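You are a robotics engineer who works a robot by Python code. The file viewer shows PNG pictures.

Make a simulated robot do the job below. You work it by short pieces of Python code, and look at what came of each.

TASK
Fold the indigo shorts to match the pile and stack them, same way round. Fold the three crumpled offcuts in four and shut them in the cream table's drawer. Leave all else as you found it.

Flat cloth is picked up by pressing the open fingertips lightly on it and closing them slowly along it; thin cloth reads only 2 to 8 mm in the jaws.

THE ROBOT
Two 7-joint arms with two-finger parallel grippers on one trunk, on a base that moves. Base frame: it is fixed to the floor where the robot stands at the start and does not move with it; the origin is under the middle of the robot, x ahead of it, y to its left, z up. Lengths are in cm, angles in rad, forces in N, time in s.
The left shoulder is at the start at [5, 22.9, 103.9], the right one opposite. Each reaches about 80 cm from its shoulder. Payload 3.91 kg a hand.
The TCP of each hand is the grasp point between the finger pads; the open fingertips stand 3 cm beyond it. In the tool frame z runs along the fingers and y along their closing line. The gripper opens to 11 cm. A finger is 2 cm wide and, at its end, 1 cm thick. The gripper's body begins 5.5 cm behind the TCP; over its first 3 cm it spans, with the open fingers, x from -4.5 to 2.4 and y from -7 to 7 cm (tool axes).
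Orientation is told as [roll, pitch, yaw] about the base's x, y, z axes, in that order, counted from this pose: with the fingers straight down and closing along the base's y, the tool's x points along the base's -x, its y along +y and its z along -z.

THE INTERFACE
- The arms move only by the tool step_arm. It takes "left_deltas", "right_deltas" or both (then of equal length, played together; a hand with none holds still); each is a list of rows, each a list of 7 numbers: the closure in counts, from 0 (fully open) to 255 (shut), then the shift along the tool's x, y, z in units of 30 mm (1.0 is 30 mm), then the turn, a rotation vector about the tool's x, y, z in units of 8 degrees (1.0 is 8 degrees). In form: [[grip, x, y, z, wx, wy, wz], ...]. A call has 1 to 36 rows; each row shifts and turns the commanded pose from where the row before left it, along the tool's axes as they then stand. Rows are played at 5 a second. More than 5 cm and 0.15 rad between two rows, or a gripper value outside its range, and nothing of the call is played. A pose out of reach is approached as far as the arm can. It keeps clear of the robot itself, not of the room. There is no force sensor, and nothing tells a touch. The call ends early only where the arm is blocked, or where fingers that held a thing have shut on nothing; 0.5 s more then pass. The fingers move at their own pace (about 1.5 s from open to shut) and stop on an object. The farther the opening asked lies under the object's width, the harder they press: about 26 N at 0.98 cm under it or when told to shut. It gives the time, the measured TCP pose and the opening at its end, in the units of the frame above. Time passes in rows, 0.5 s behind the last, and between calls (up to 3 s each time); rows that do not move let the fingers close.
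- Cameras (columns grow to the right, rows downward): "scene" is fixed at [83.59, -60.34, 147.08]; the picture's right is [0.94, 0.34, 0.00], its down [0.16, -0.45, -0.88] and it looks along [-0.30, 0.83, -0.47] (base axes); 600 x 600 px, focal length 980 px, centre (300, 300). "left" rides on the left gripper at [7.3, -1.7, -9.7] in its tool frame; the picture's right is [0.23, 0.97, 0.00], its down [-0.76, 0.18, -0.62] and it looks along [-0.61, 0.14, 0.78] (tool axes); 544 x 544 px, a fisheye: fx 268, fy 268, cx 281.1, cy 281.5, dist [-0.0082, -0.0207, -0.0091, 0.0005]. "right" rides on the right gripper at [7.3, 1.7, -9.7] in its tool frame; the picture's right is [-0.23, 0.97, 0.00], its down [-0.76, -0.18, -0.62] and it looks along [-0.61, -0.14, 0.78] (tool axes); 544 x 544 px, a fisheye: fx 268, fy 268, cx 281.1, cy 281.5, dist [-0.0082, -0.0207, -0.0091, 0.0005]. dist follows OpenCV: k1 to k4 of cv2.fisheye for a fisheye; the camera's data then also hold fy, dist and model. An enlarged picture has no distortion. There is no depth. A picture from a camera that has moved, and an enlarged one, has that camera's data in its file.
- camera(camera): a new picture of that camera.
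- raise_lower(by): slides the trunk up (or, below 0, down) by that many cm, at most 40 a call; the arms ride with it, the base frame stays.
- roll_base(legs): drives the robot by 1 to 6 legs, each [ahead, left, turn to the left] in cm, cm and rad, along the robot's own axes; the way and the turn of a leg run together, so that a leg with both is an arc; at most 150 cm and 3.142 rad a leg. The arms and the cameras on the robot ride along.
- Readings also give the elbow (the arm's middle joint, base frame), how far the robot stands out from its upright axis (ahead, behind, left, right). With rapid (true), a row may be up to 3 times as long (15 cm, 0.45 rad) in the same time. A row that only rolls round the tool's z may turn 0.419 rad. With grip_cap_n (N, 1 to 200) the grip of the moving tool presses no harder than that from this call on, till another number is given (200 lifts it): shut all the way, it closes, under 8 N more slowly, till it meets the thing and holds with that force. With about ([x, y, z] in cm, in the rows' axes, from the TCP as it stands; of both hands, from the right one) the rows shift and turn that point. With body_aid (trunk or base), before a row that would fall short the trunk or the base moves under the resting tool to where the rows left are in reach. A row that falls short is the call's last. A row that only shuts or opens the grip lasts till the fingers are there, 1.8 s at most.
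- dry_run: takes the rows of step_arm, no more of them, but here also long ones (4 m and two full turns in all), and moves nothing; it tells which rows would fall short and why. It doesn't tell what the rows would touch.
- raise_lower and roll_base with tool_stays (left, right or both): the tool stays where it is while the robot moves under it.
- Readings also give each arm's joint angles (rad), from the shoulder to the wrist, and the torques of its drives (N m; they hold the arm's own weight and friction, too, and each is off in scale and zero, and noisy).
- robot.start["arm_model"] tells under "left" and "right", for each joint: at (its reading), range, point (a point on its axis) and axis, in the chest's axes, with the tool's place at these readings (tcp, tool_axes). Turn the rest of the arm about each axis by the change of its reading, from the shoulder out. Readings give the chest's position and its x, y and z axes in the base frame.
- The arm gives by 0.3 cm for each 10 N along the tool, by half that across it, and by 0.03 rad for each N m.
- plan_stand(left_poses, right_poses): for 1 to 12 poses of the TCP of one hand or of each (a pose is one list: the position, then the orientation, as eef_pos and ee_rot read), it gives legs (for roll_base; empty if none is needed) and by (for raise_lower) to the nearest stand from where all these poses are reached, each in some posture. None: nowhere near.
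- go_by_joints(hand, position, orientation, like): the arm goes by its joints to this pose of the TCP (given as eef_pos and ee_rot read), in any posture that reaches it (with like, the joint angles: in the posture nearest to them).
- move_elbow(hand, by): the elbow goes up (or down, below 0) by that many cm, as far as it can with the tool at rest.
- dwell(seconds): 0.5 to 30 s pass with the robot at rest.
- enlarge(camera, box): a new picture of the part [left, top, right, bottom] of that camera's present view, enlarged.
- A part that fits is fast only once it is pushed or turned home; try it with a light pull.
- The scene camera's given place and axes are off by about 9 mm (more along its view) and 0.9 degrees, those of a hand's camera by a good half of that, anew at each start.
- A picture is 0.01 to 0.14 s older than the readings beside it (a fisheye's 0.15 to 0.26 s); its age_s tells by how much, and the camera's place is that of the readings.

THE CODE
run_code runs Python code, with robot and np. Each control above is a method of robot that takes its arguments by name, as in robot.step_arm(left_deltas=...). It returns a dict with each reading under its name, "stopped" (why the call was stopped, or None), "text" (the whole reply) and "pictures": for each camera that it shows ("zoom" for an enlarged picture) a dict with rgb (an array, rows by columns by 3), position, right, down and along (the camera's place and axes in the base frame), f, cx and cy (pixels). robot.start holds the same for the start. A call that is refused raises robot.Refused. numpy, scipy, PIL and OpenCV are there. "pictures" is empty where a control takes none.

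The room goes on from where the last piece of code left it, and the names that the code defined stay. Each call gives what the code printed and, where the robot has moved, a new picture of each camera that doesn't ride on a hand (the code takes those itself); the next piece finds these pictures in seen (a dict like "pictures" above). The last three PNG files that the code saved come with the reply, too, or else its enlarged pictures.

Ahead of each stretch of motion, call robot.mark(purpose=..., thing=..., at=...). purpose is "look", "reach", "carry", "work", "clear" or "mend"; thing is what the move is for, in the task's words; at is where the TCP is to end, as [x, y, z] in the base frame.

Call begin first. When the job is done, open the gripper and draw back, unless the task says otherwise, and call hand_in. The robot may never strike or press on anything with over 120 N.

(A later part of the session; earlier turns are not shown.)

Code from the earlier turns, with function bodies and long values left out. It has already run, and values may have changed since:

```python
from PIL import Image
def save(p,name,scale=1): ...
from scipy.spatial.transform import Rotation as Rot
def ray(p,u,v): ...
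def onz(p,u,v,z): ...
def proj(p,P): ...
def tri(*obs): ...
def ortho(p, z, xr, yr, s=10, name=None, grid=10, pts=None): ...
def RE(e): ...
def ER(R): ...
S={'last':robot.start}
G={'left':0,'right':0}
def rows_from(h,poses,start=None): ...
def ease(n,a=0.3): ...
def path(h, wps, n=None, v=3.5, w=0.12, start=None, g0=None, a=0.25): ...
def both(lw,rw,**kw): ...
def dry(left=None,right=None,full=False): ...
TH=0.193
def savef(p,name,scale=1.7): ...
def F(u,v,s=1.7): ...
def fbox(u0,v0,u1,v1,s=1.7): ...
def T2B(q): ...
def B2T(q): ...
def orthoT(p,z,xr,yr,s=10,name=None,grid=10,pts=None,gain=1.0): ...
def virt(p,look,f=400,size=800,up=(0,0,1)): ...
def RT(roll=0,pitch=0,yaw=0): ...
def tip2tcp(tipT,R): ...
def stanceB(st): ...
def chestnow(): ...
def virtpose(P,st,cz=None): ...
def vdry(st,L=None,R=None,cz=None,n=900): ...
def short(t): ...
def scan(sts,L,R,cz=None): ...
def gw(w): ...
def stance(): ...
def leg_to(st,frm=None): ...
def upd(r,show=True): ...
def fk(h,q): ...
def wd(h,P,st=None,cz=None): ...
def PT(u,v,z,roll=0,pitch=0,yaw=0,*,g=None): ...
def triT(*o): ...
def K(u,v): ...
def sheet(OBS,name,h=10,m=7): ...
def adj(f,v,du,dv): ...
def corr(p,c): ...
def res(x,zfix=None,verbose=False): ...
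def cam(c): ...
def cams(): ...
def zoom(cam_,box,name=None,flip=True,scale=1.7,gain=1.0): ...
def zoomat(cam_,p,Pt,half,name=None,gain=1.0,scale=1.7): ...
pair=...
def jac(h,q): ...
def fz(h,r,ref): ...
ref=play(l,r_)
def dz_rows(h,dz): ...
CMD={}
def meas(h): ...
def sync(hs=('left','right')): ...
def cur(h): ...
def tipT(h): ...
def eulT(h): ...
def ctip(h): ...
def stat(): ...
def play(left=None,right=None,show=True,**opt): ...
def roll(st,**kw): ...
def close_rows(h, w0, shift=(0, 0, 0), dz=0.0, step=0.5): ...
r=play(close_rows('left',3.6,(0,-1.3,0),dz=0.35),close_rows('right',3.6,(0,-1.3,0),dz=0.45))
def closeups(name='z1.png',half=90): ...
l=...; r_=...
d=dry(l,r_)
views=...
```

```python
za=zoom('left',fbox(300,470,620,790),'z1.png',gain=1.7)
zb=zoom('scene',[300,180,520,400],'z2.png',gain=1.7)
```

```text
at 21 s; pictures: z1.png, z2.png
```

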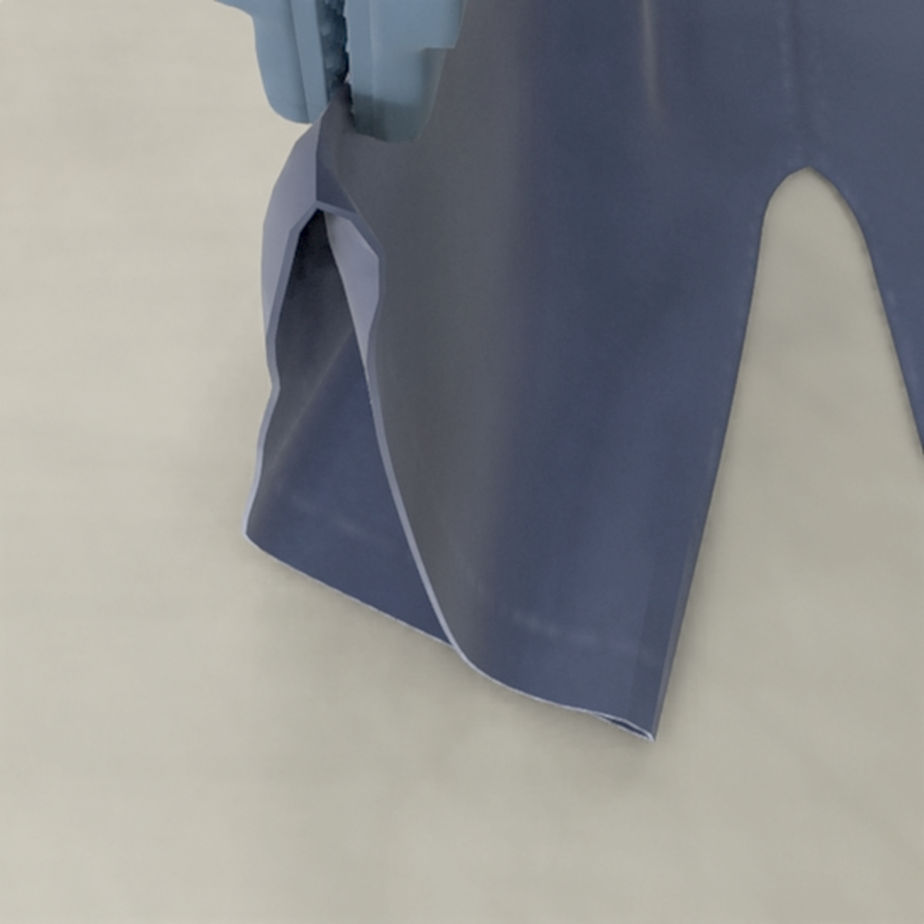

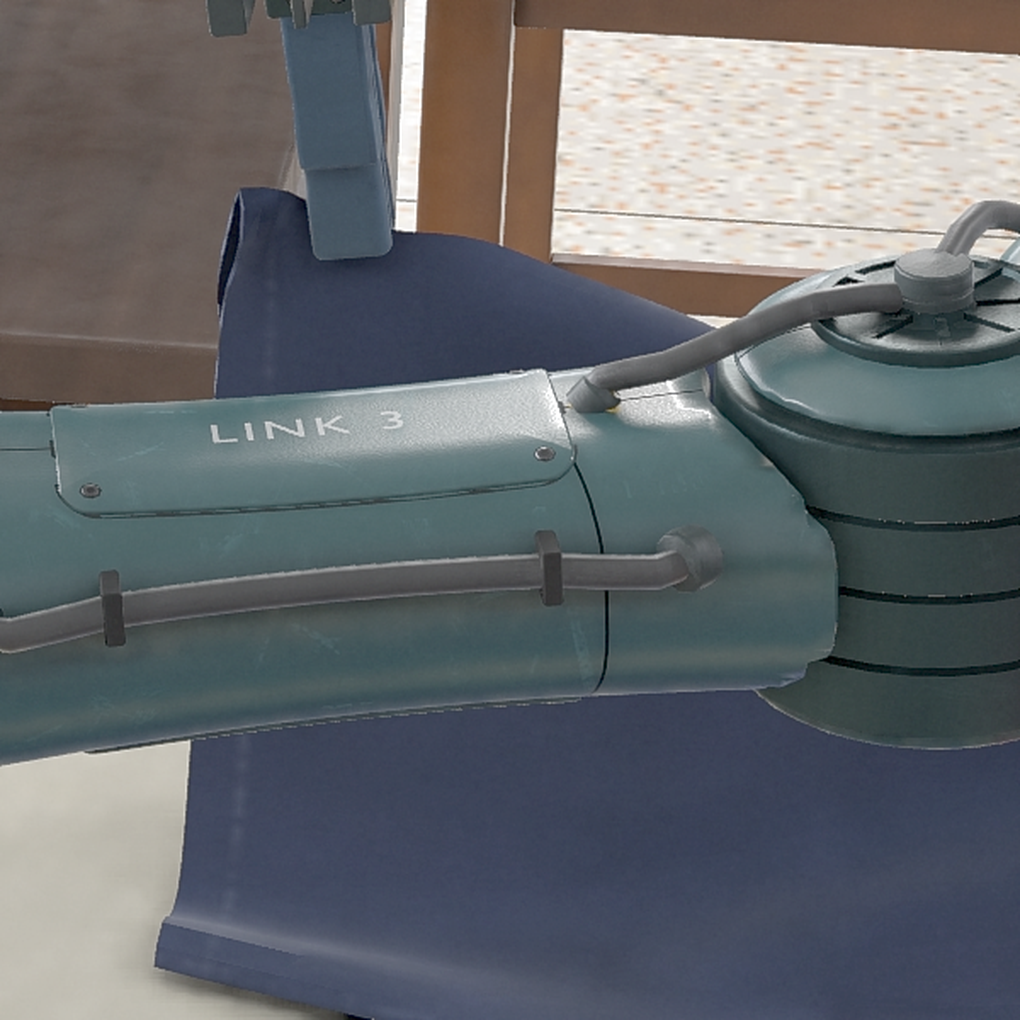

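```python
s=stance(); roll((s[0],s[1]-25,s[2]))
a,b=views()
l,r_=both([PT(62,6,90,0.2,-0.15),PT(62,0,82.5,0.35,-0.15)],[PT(101.3,12,86.5,0.2,-0.6),PT(101.3,10.3,83,0.35,-0.6)],n=11)
d=dry(l,r_)
```

```text
t 28.1 stopped stopped in leg 1: the robot was blocked (the scanner: something stands in the base's way); the commanded pose is now the measured one stance [29.765 -2.179  0.551] cz 103.89
  left tip [62.46 15.34 98.99] off [0. 0. 0.] rpy [ 0.05 -0.15  0.  ] w 0.22 elb [ 39.  36. 125.] q [ 2.33  0.22 -1.81  1.79  2.14 -1.35  0.9 ]
  right tip [101.62  14.34  90.28] off [0. 0. 0.] rpy [ 0.04 -0.6   0.01] w 0.52 elb [ 76. -14. 107.] q [ 1.67  0.44 -1.6   1.09  1.09 -1.37  1.22]
time: 28.1
left_eef_pos: [57.96, 26.8, 101.95]
left_ee_rot: [0.05, -0.145, 0.195]
left_grip_width: 0.22
left_joint angles: [2.327, 0.216, -1.808, 1.791, 2.14, -1.346, 0.901]
left_joint torques: [13.99, 2.37, 4.3, -4.53, 0.0, -0.2, 0.03]
left_elbow: [31.19, 42.69, 124.63]
right_eef_pos: [95.35, 33.11, 92.75]
right_ee_rot: [0.042, -0.6, 0.199]
right_grip_width: 0.52
right_joint angles: [1.667, 0.443
left hand would fall short: row 11 (row 11: joint 2 at its end (1 is at the shoulder); short by 0.4 cm and 0.0 rad; the last pose is in reach with the trunk moved by 5.0 cm; with body_aid the robot looks for a place from which the rows are in reach)
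at 28 s; pictures: scene, v.png
```

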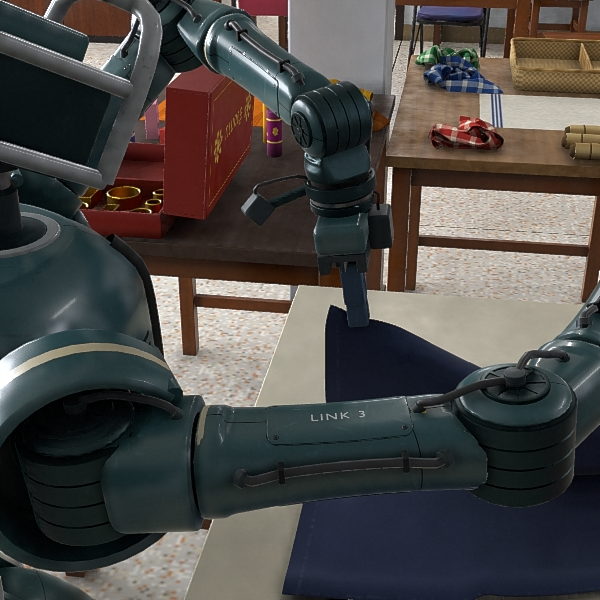

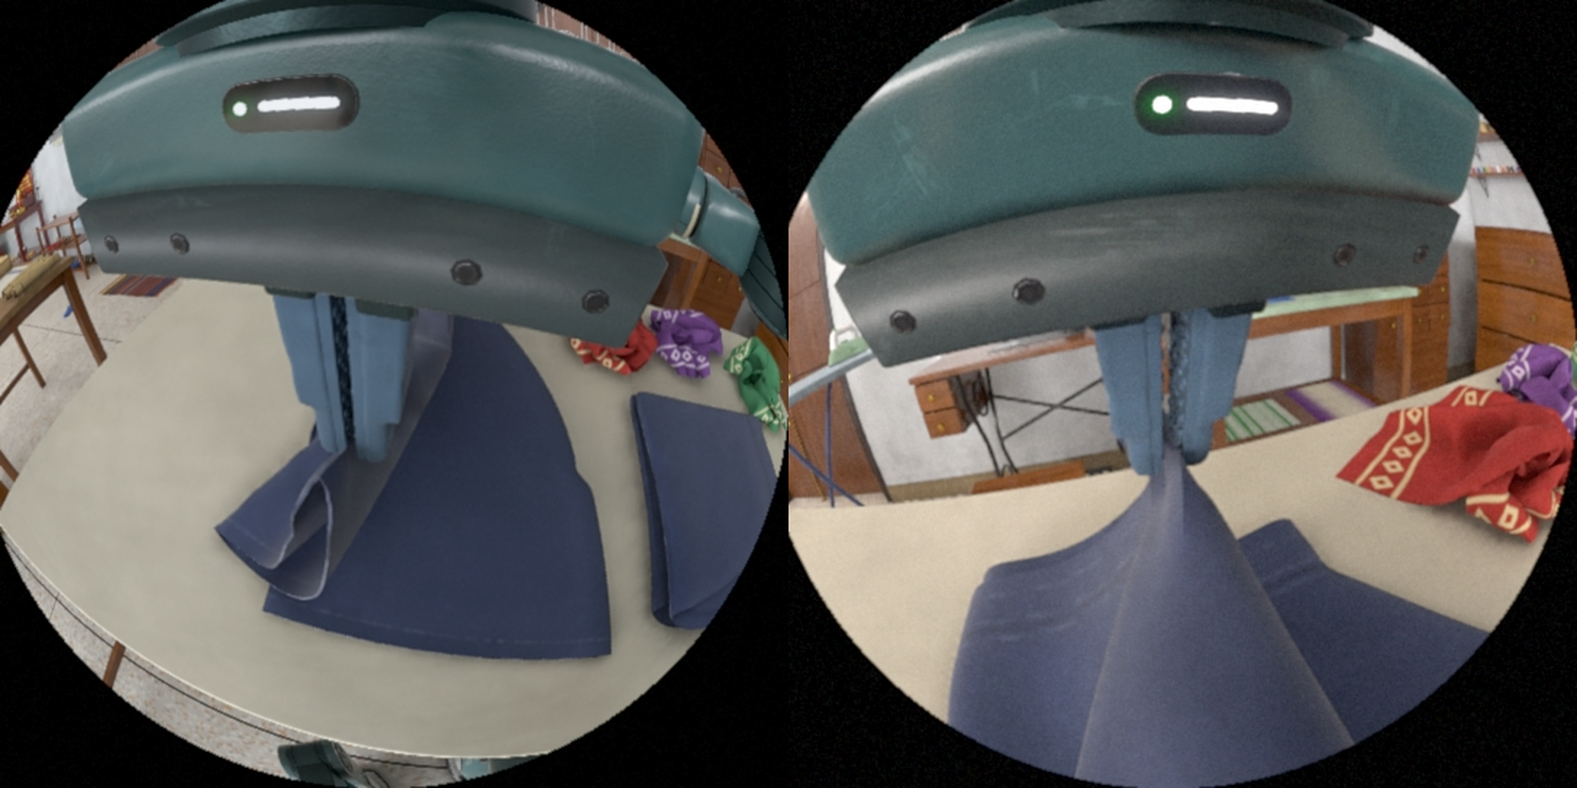

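```python
l,r_=both([PT(62.2,5.5,91.5,0.2,-0.2),PT(62,0,83,0.3,-0.25)],[PT(101.4,12,87,0.2,-0.6),PT(101.3,10.6,83.3,0.35,-0.6)],n=12)
d=dry(l,r_)
if 'every row' in d['text']:
    play(l,r_); a,b=views()
    A=orthoT(a,80.5,(50,110),(-15,40),s=14,grid=5,gain=1.4); B=orthoT(b,80.5,(50,110),(-15,40),s=14,grid=5,gain=1.4)
    Image.fromarray(np.hstack([A,B])).save('o1.png')
```

```text
every row is in reach
t 31.6 stopped None stance [29.739 -2.154  0.551] cz 104.01
  left tip [6.206e+01 4.000e-02 8.299e+01] off [ 0.06  0.04 -0.01] rpy [ 0.3  -0.25 -0.  ] w 0.22 elb [ 52.  22. 112.] q [ 1.88 -0.41 -1.74  1.68  1.56 -1.54  1.55]
  right tip [101.26  10.61  83.32] off [-0.04  0.01  0.02] rpy [ 0.35 -0.6   0.  ] w 0.52 elb [ 77. -24. 102.] q [ 1.47  0.77 -1.53  1.41  1.06 -1.    1.22]
at 32 s; pictures: scene, v.png, o1.png
```

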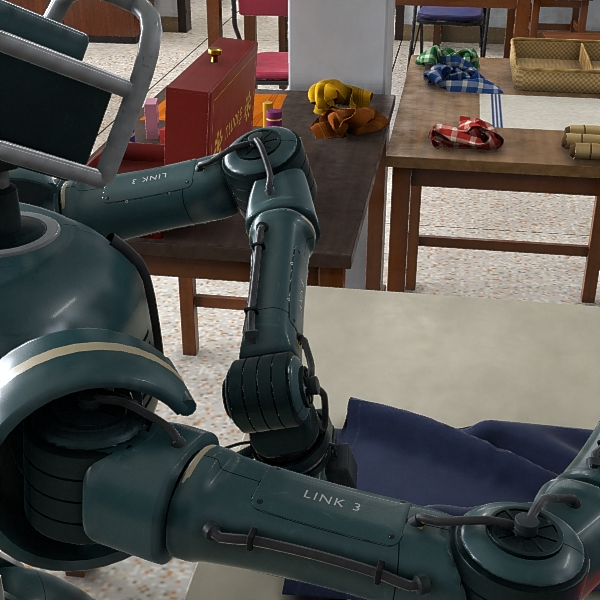

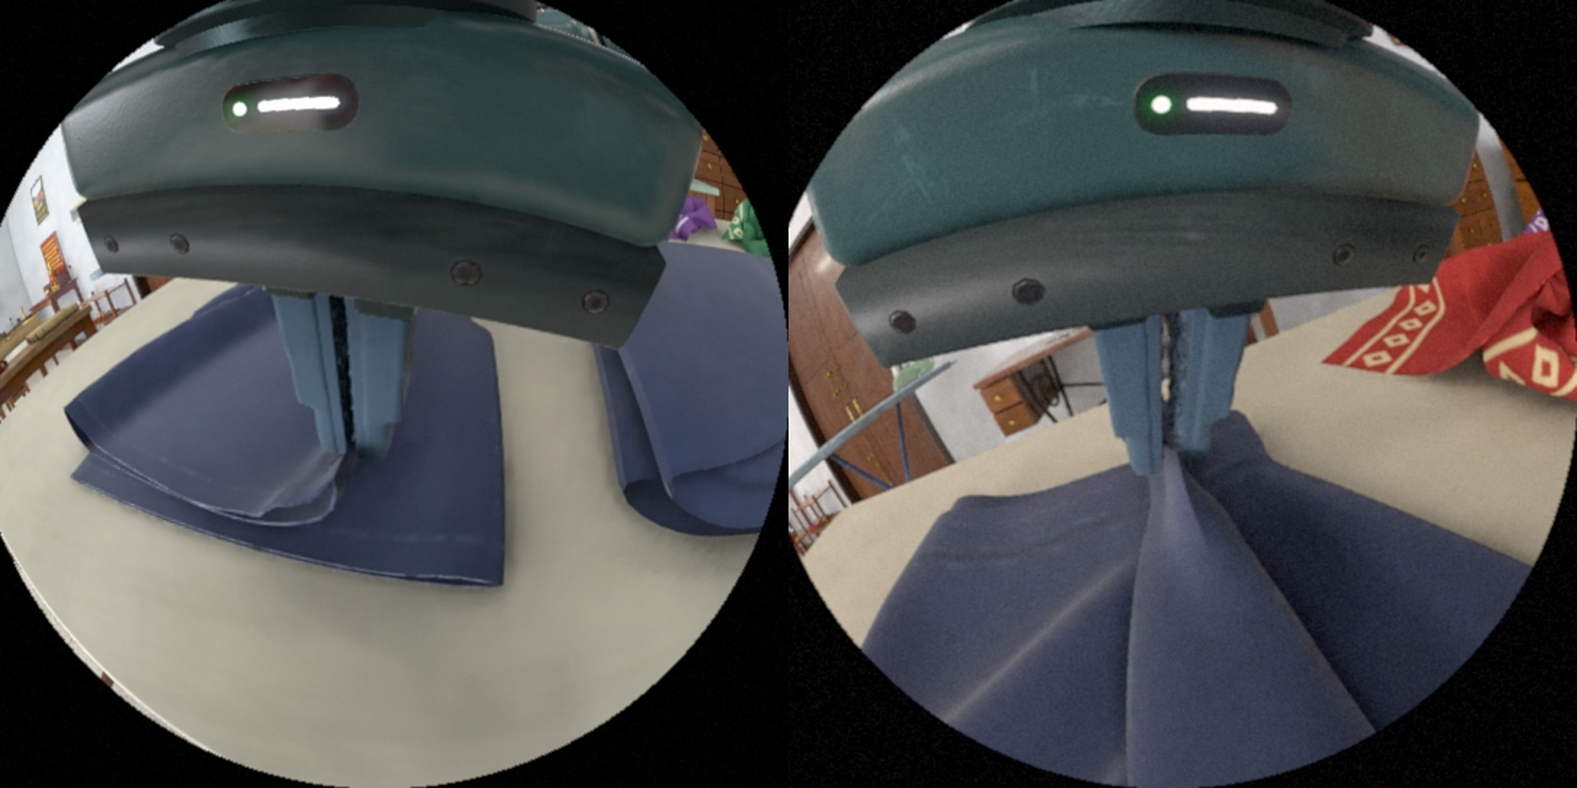

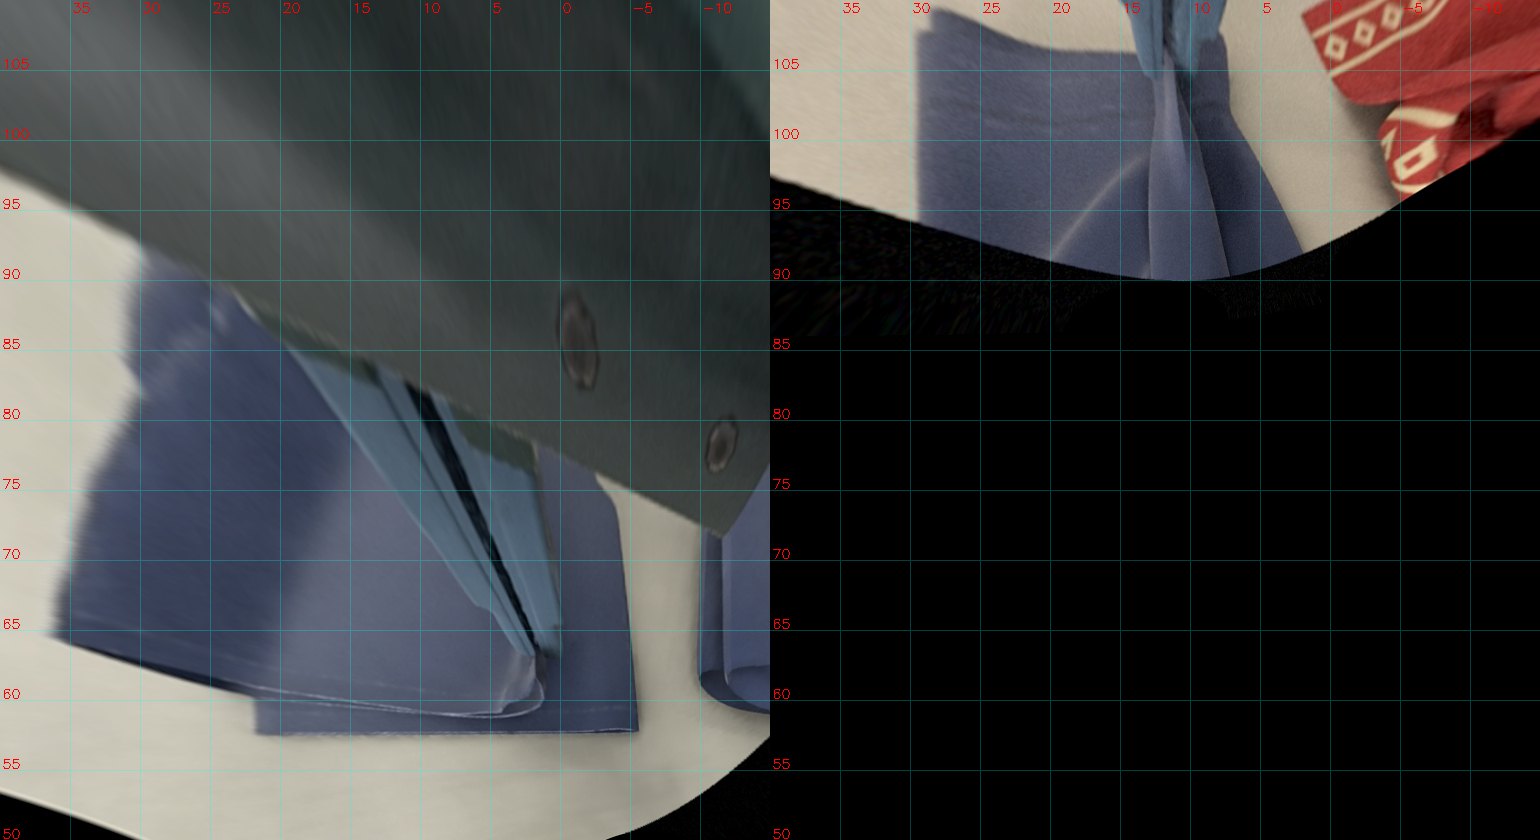

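```python
za=zoom('left',fbox(40,330,300,590,1.45),'z1.png',gain=1.7)
zb=zoom('scene',[320,360,600,540],'z2.png',gain=1.7)
sc=cam('scene')
print(triT((a,*F(66,407,1.45)),(sc,350,398)))
zc=zoom('right',fbox(60,440,400,780,1.45),'z3.png',gain=1.7)
```

```text
(array([61.24, 23.91, 83.78]), [0.03, 0.03])
at 32 s; pictures: z1.png, z2.png, z3.png
```

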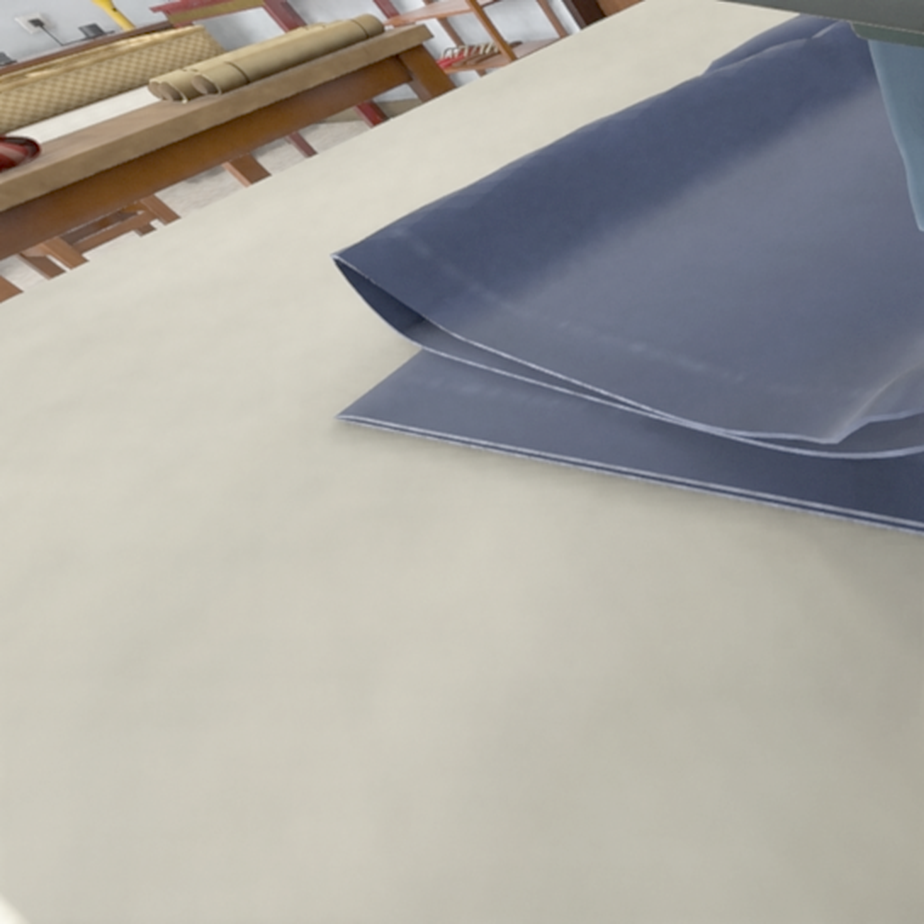

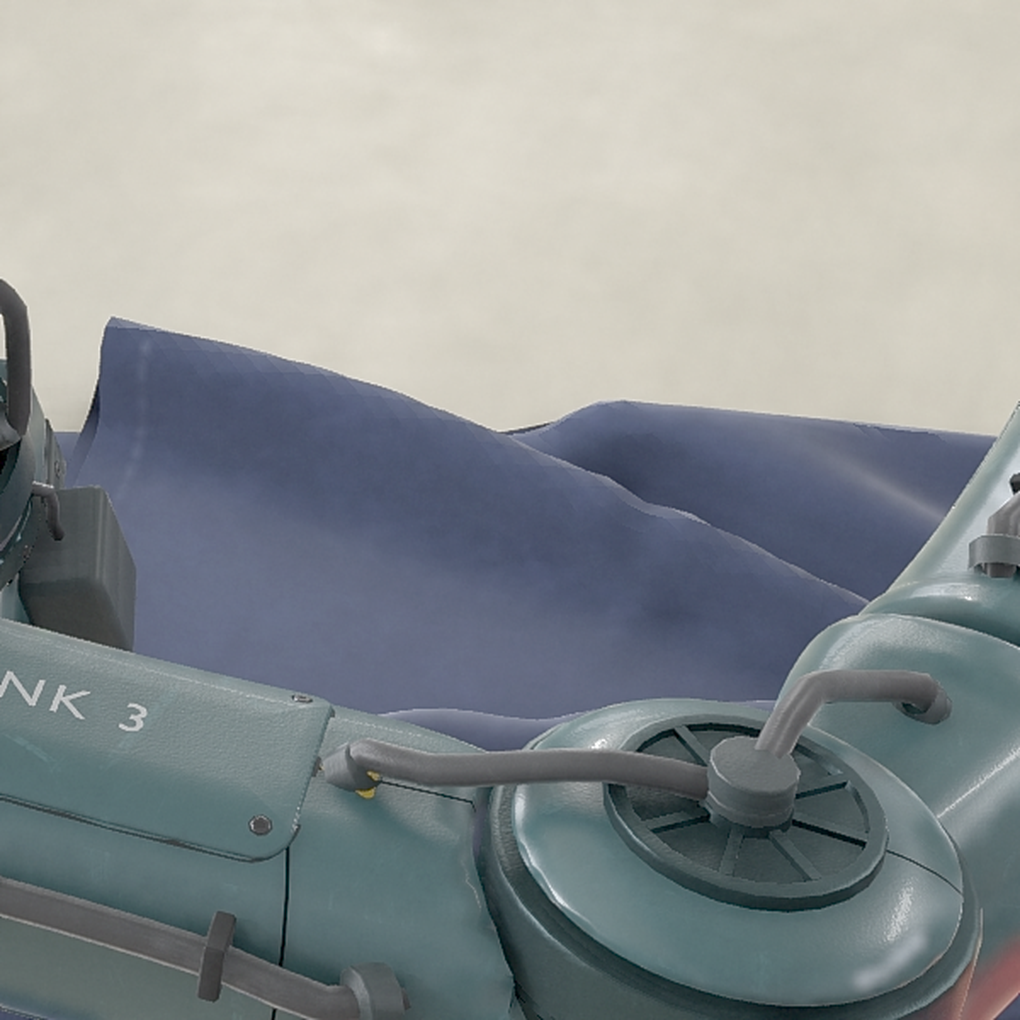

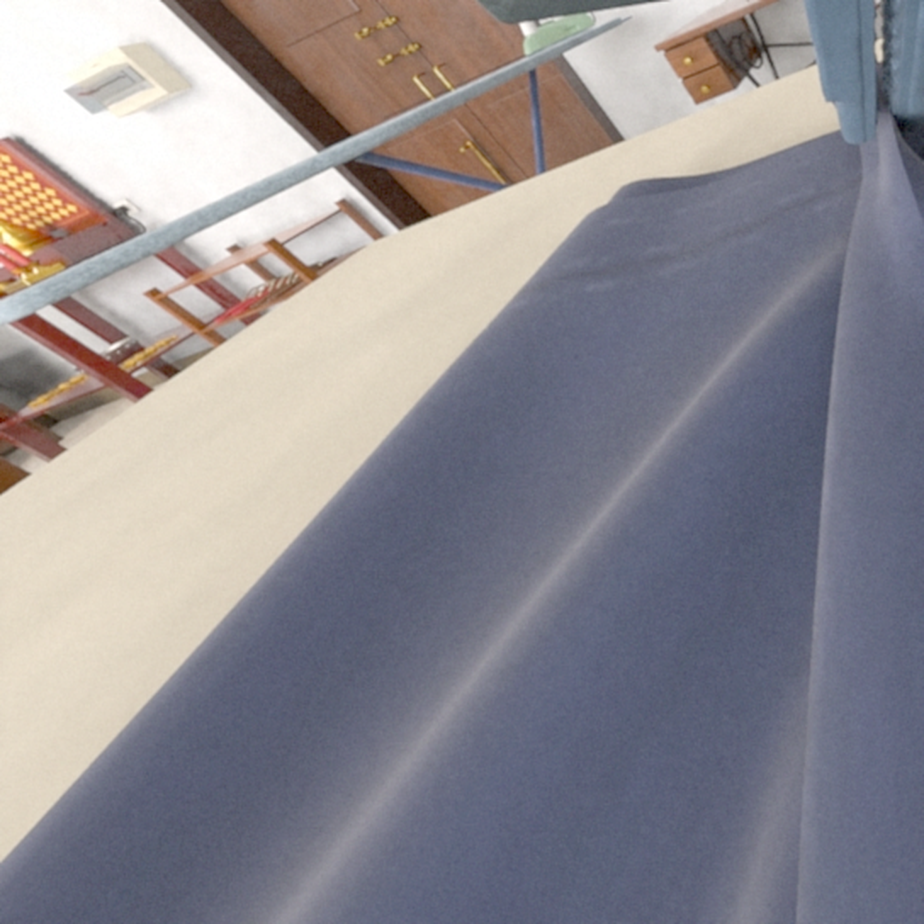

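```python
l,r_=both([PT(60.5,-1.8,81.6,0.15,-0.25)],[PT(100.3,9.8,82.2,0.25,-0.6)],n=5)
d=dry(l,r_)
if 'every row' in d['text']:
    play(l,r_,show=False)
    robot.mark(purpose='clear',thing='the indigo shorts',at=list(T2B([60,-4,95])))
    l=path('left',[PT(60.5,-2.2,81.6,0.1,-0.25,g=gw(2.0))],n=3); r_=path('right',[PT(100.3,9.4,82.2,0.2,-0.6,g=gw(2.0))],n=3)
    l+=path('left',[PT(60.5,-5,82.2,0.0,-0.25,g=gw(3)),PT(60,-4,90,0,-0.3,g=gw(3.6)),PT(58,2,100,0,-0.35,g=gw(3.6))],n=12,start=l[-1][:2],g0=l[-1][2])
    r_+=path('right',[PT(100.3,6.2,82.7,0.1,-0.6,g=gw(3)),PT(99,4,90,0,-0.55,g=gw(3.6)),PT(93,2,101,0,-0.35,g=gw(3.6))],n=12,start=r_[-1][:2],g0=r_[-1][2])
    d=dry(l,r_)
    if 'every row' in d['text']:
        play(l,r_); a,b=views()
        A=orthoT(a,80.8,(50,112),(-15,40),s=14,grid=5,gain=1.5); B=orthoT(b,80.8,(50,112),(-15,40),s=14,grid=5,gain=1.5)
        Image.fromarray(np.hstack([A,B])).save('o1.png')
```

```text
every row is in reach
left hand would fall short: row 7, 8, 9, 10, 11, 12, 13, 14, 15 (row 7: the arm would meet the robot's body; short by 2.2 cm and 0.017 rad; another posture of the arm reaches the last pose; with body_aid the robot looks for a place from which the rows are in reach)
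at 34 s; pictures: scene
```

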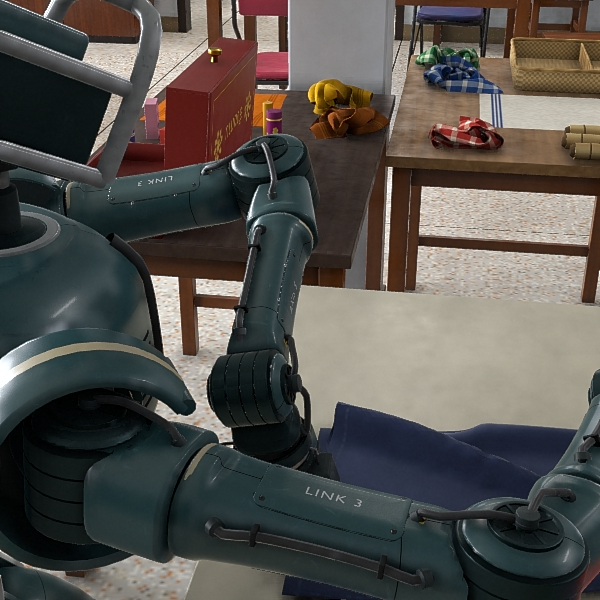

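```python
stat()
l=path('left',[PT(60.5,-2.2,81.6,0.1,-0.25,g=gw(2.0))],n=3); r_=path('right',[PT(100.3,9.4,82.2,0.2,-0.6,g=gw(2.0))],n=3)
l+=path('left',[PT(60.8,-5,82.2,-0.1,-0.15,g=gw(3)),PT(62,-3,88,-0.15,-0.1,g=gw(3.6)),PT(70,18,100,0,-0.2,g=gw(3.6))],n=14,start=l[-1][:2],g0=l[-1][2])
r_+=path('right',[PT(100.3,6.2,82.7,0.1,-0.6,g=gw(3)),PT(99,4,90,0,-0.55,g=gw(3.6)),PT(92,-2,102,0,-0.35,g=gw(3.6))],n=14,start=r_[-1][:2],g0=r_[-1][2])
d=dry(l,r_)
def two_ortho(a,b,z=80.8,xr=(50,112),yr=(-15,40),s=14,name='o1.png',gain=1.5,grid=5):
    A=orthoT(a,z,xr,yr,s=s,grid=grid,gain=gain); B=orthoT(b,z,xr,yr,s=s,grid=grid,gain=gain); Image.fromarray(np.hstack([A,B])).save(name)
if 'every row' in d['text']:
    play(l,r_); a,b=views(); two_ortho(a,b)
```

```text
t 33.3 stopped None stance [29.741 -2.144  0.551] cz 104.01
  left tip [60.47 -1.68 81.59] off [-0.03  0.12 -0.01] rpy [ 0.15 -0.26  0.  ] w 0.22 elb [ 52.  24. 111.] q [ 1.82 -0.35 -1.73  1.78  1.5  -1.43  1.61]
  right tip [100.27   9.76  82.23] off [-0.03 -0.04  0.03] rpy [ 0.25 -0.6  -0.  ] w 0.52 elb [ 77. -23. 102.] q [ 1.48  0.75 -1.56  1.45  0.99 -1.09  1.31]
every row is in reach
t 37.4 stopped None stance [29.737 -2.164  0.551] cz 104.01
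  left tip [70.01 17.99 99.99] off [ 0.01 -0.01 -0.01] rpy [-0.  -0.2  0. ] w 3.51 elb [ 45.  38. 114.] q [ 1.91  0.19 -1.42  1.51  1.75 -1.65  0.82]
  right tip [ 91.94  -2.02 102.03] off [-0.06 -0.02  0.03] rpy [-0.   -0.35  0.  ] w 3.4 elb [ 75. -28. 111.] q [ 1.9   0.89 -1.44  1.57  1.44 -1.84  1.18]
at 37 s; pictures: scene, v.png, o1.png
```

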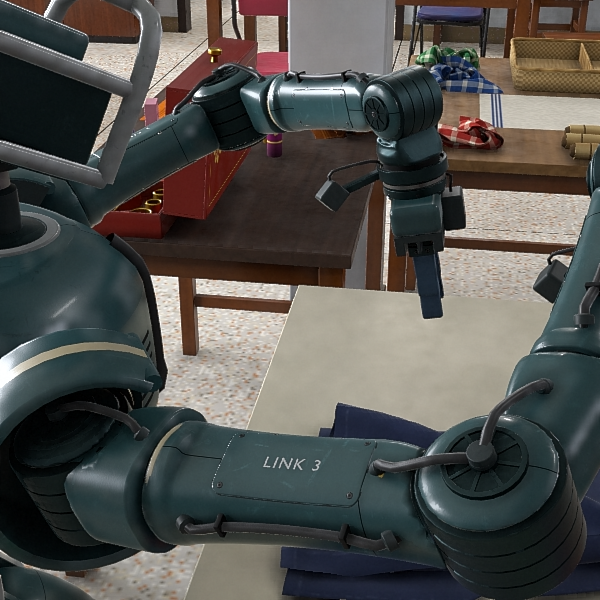

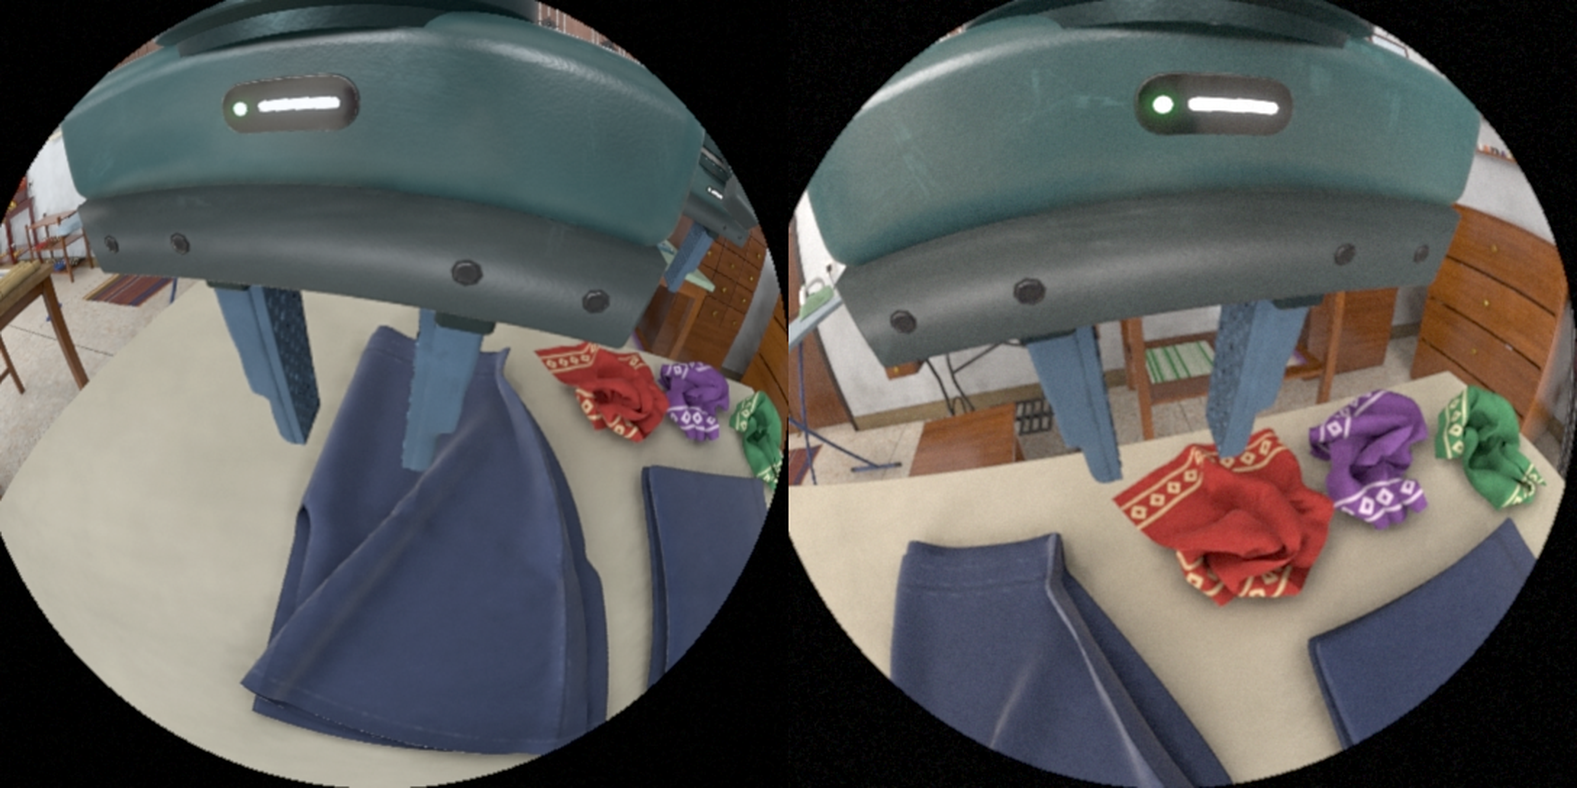

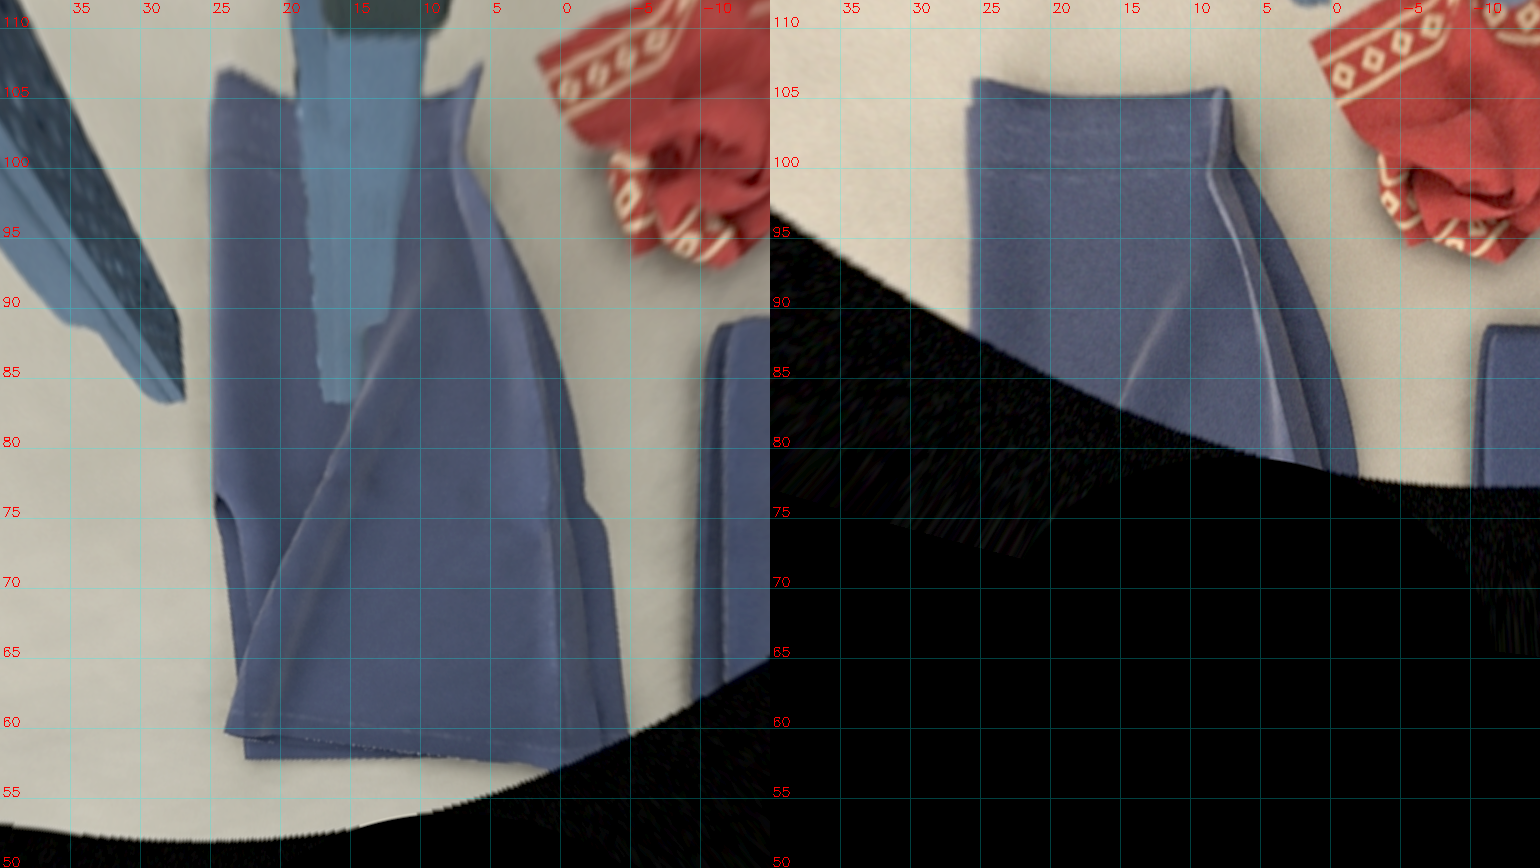

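```python
za=zoomat('left',a,[70,3,81],75,'z1.png',gain=1.9)
zb=zoomat('right',b,[92,6,81],85,'z2.png',gain=1.9)
zc=zoom('scene',[270,500,370,600],'z3.png',gain=1.9)
```

```text
at 37 s; pictures: z1.png, z2.png, z3.png
```

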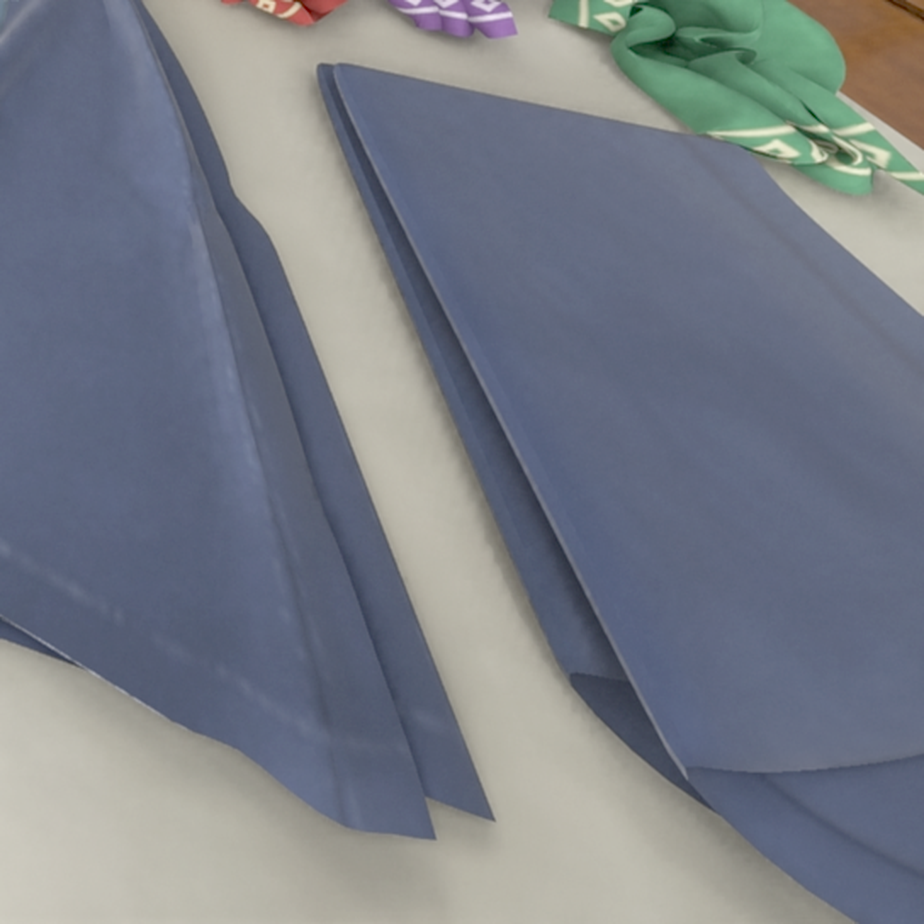

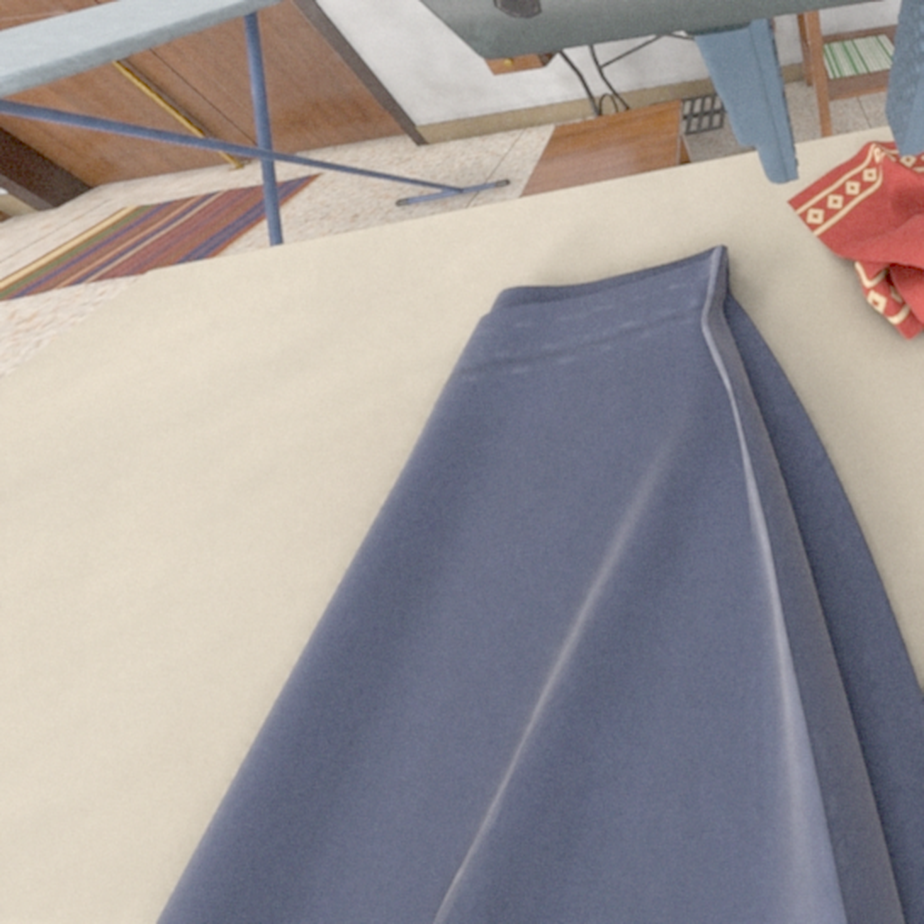

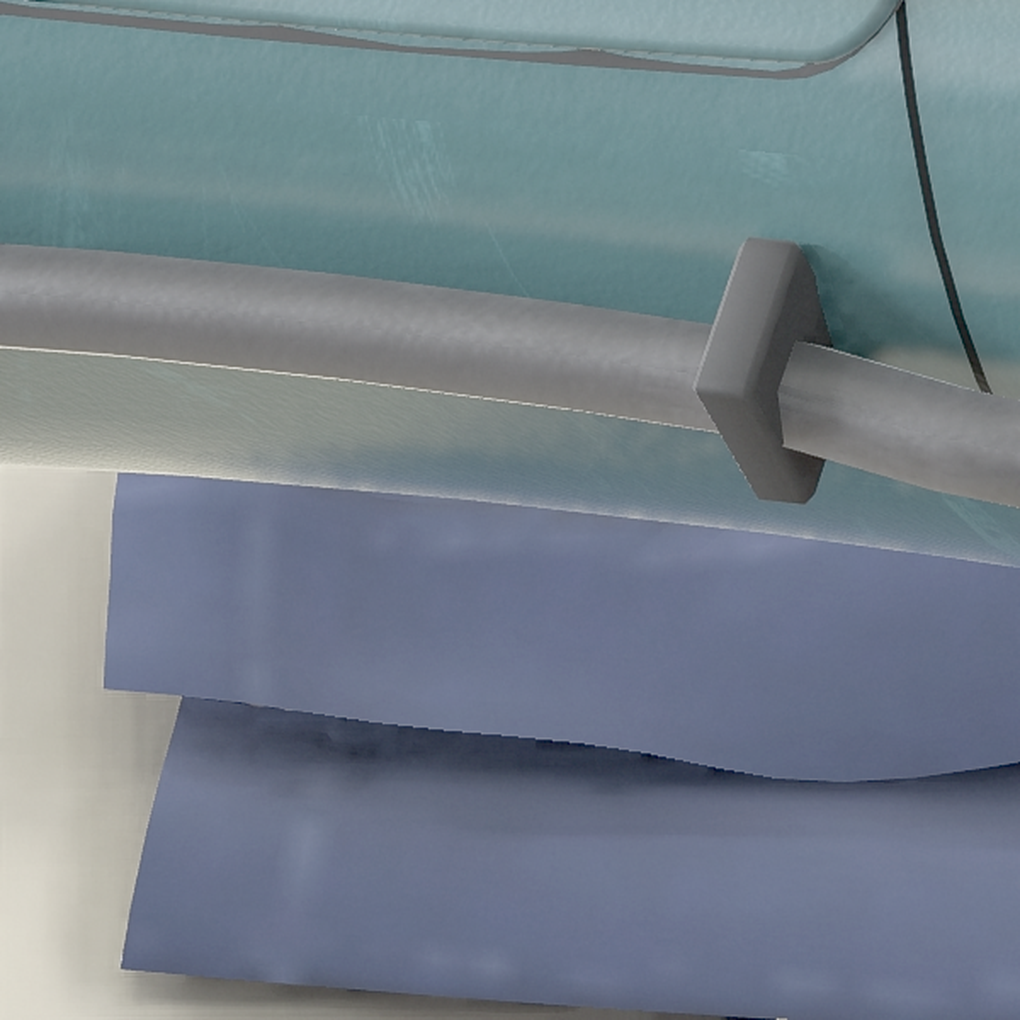

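```python
def Zs(u,v,s=1.7): return ((u+0.5)/s-0.5,(v+0.5)/s-0.5)
print('top hem corner',triT((za,*F(436,840)),(zc,*Zs(104,687))))
print('bottom hem corner',triT((za,*F(496,822)),(zc,*Zs(121,968))))
zd=zoomat('left',a,[92,6,81],60,'z1.png',gain=1.9)
for z_ in(81.2,82.2,83.2):
    A=orthoT([a,za,zd],z_,(54,108),(-8,14),s=16,grid=2,gain=1.9); B=orthoT([b,zb],z_,(54,108),(-8,14),s=16,grid=2,gain=1.9)
    out=np.hstack([A,B]) if z_==81.2 else np.hstack([out,A,B])
Image.fromarray(out).save('o1.png')
```

```text
top hem corner (array([57.4 , -2.89, 80.92]), [0.06, 0.06])
bottom hem corner (array([58.03, -5.6 , 80.03]), [0.06, 0.06])
at 37 s; pictures: z1.png
```

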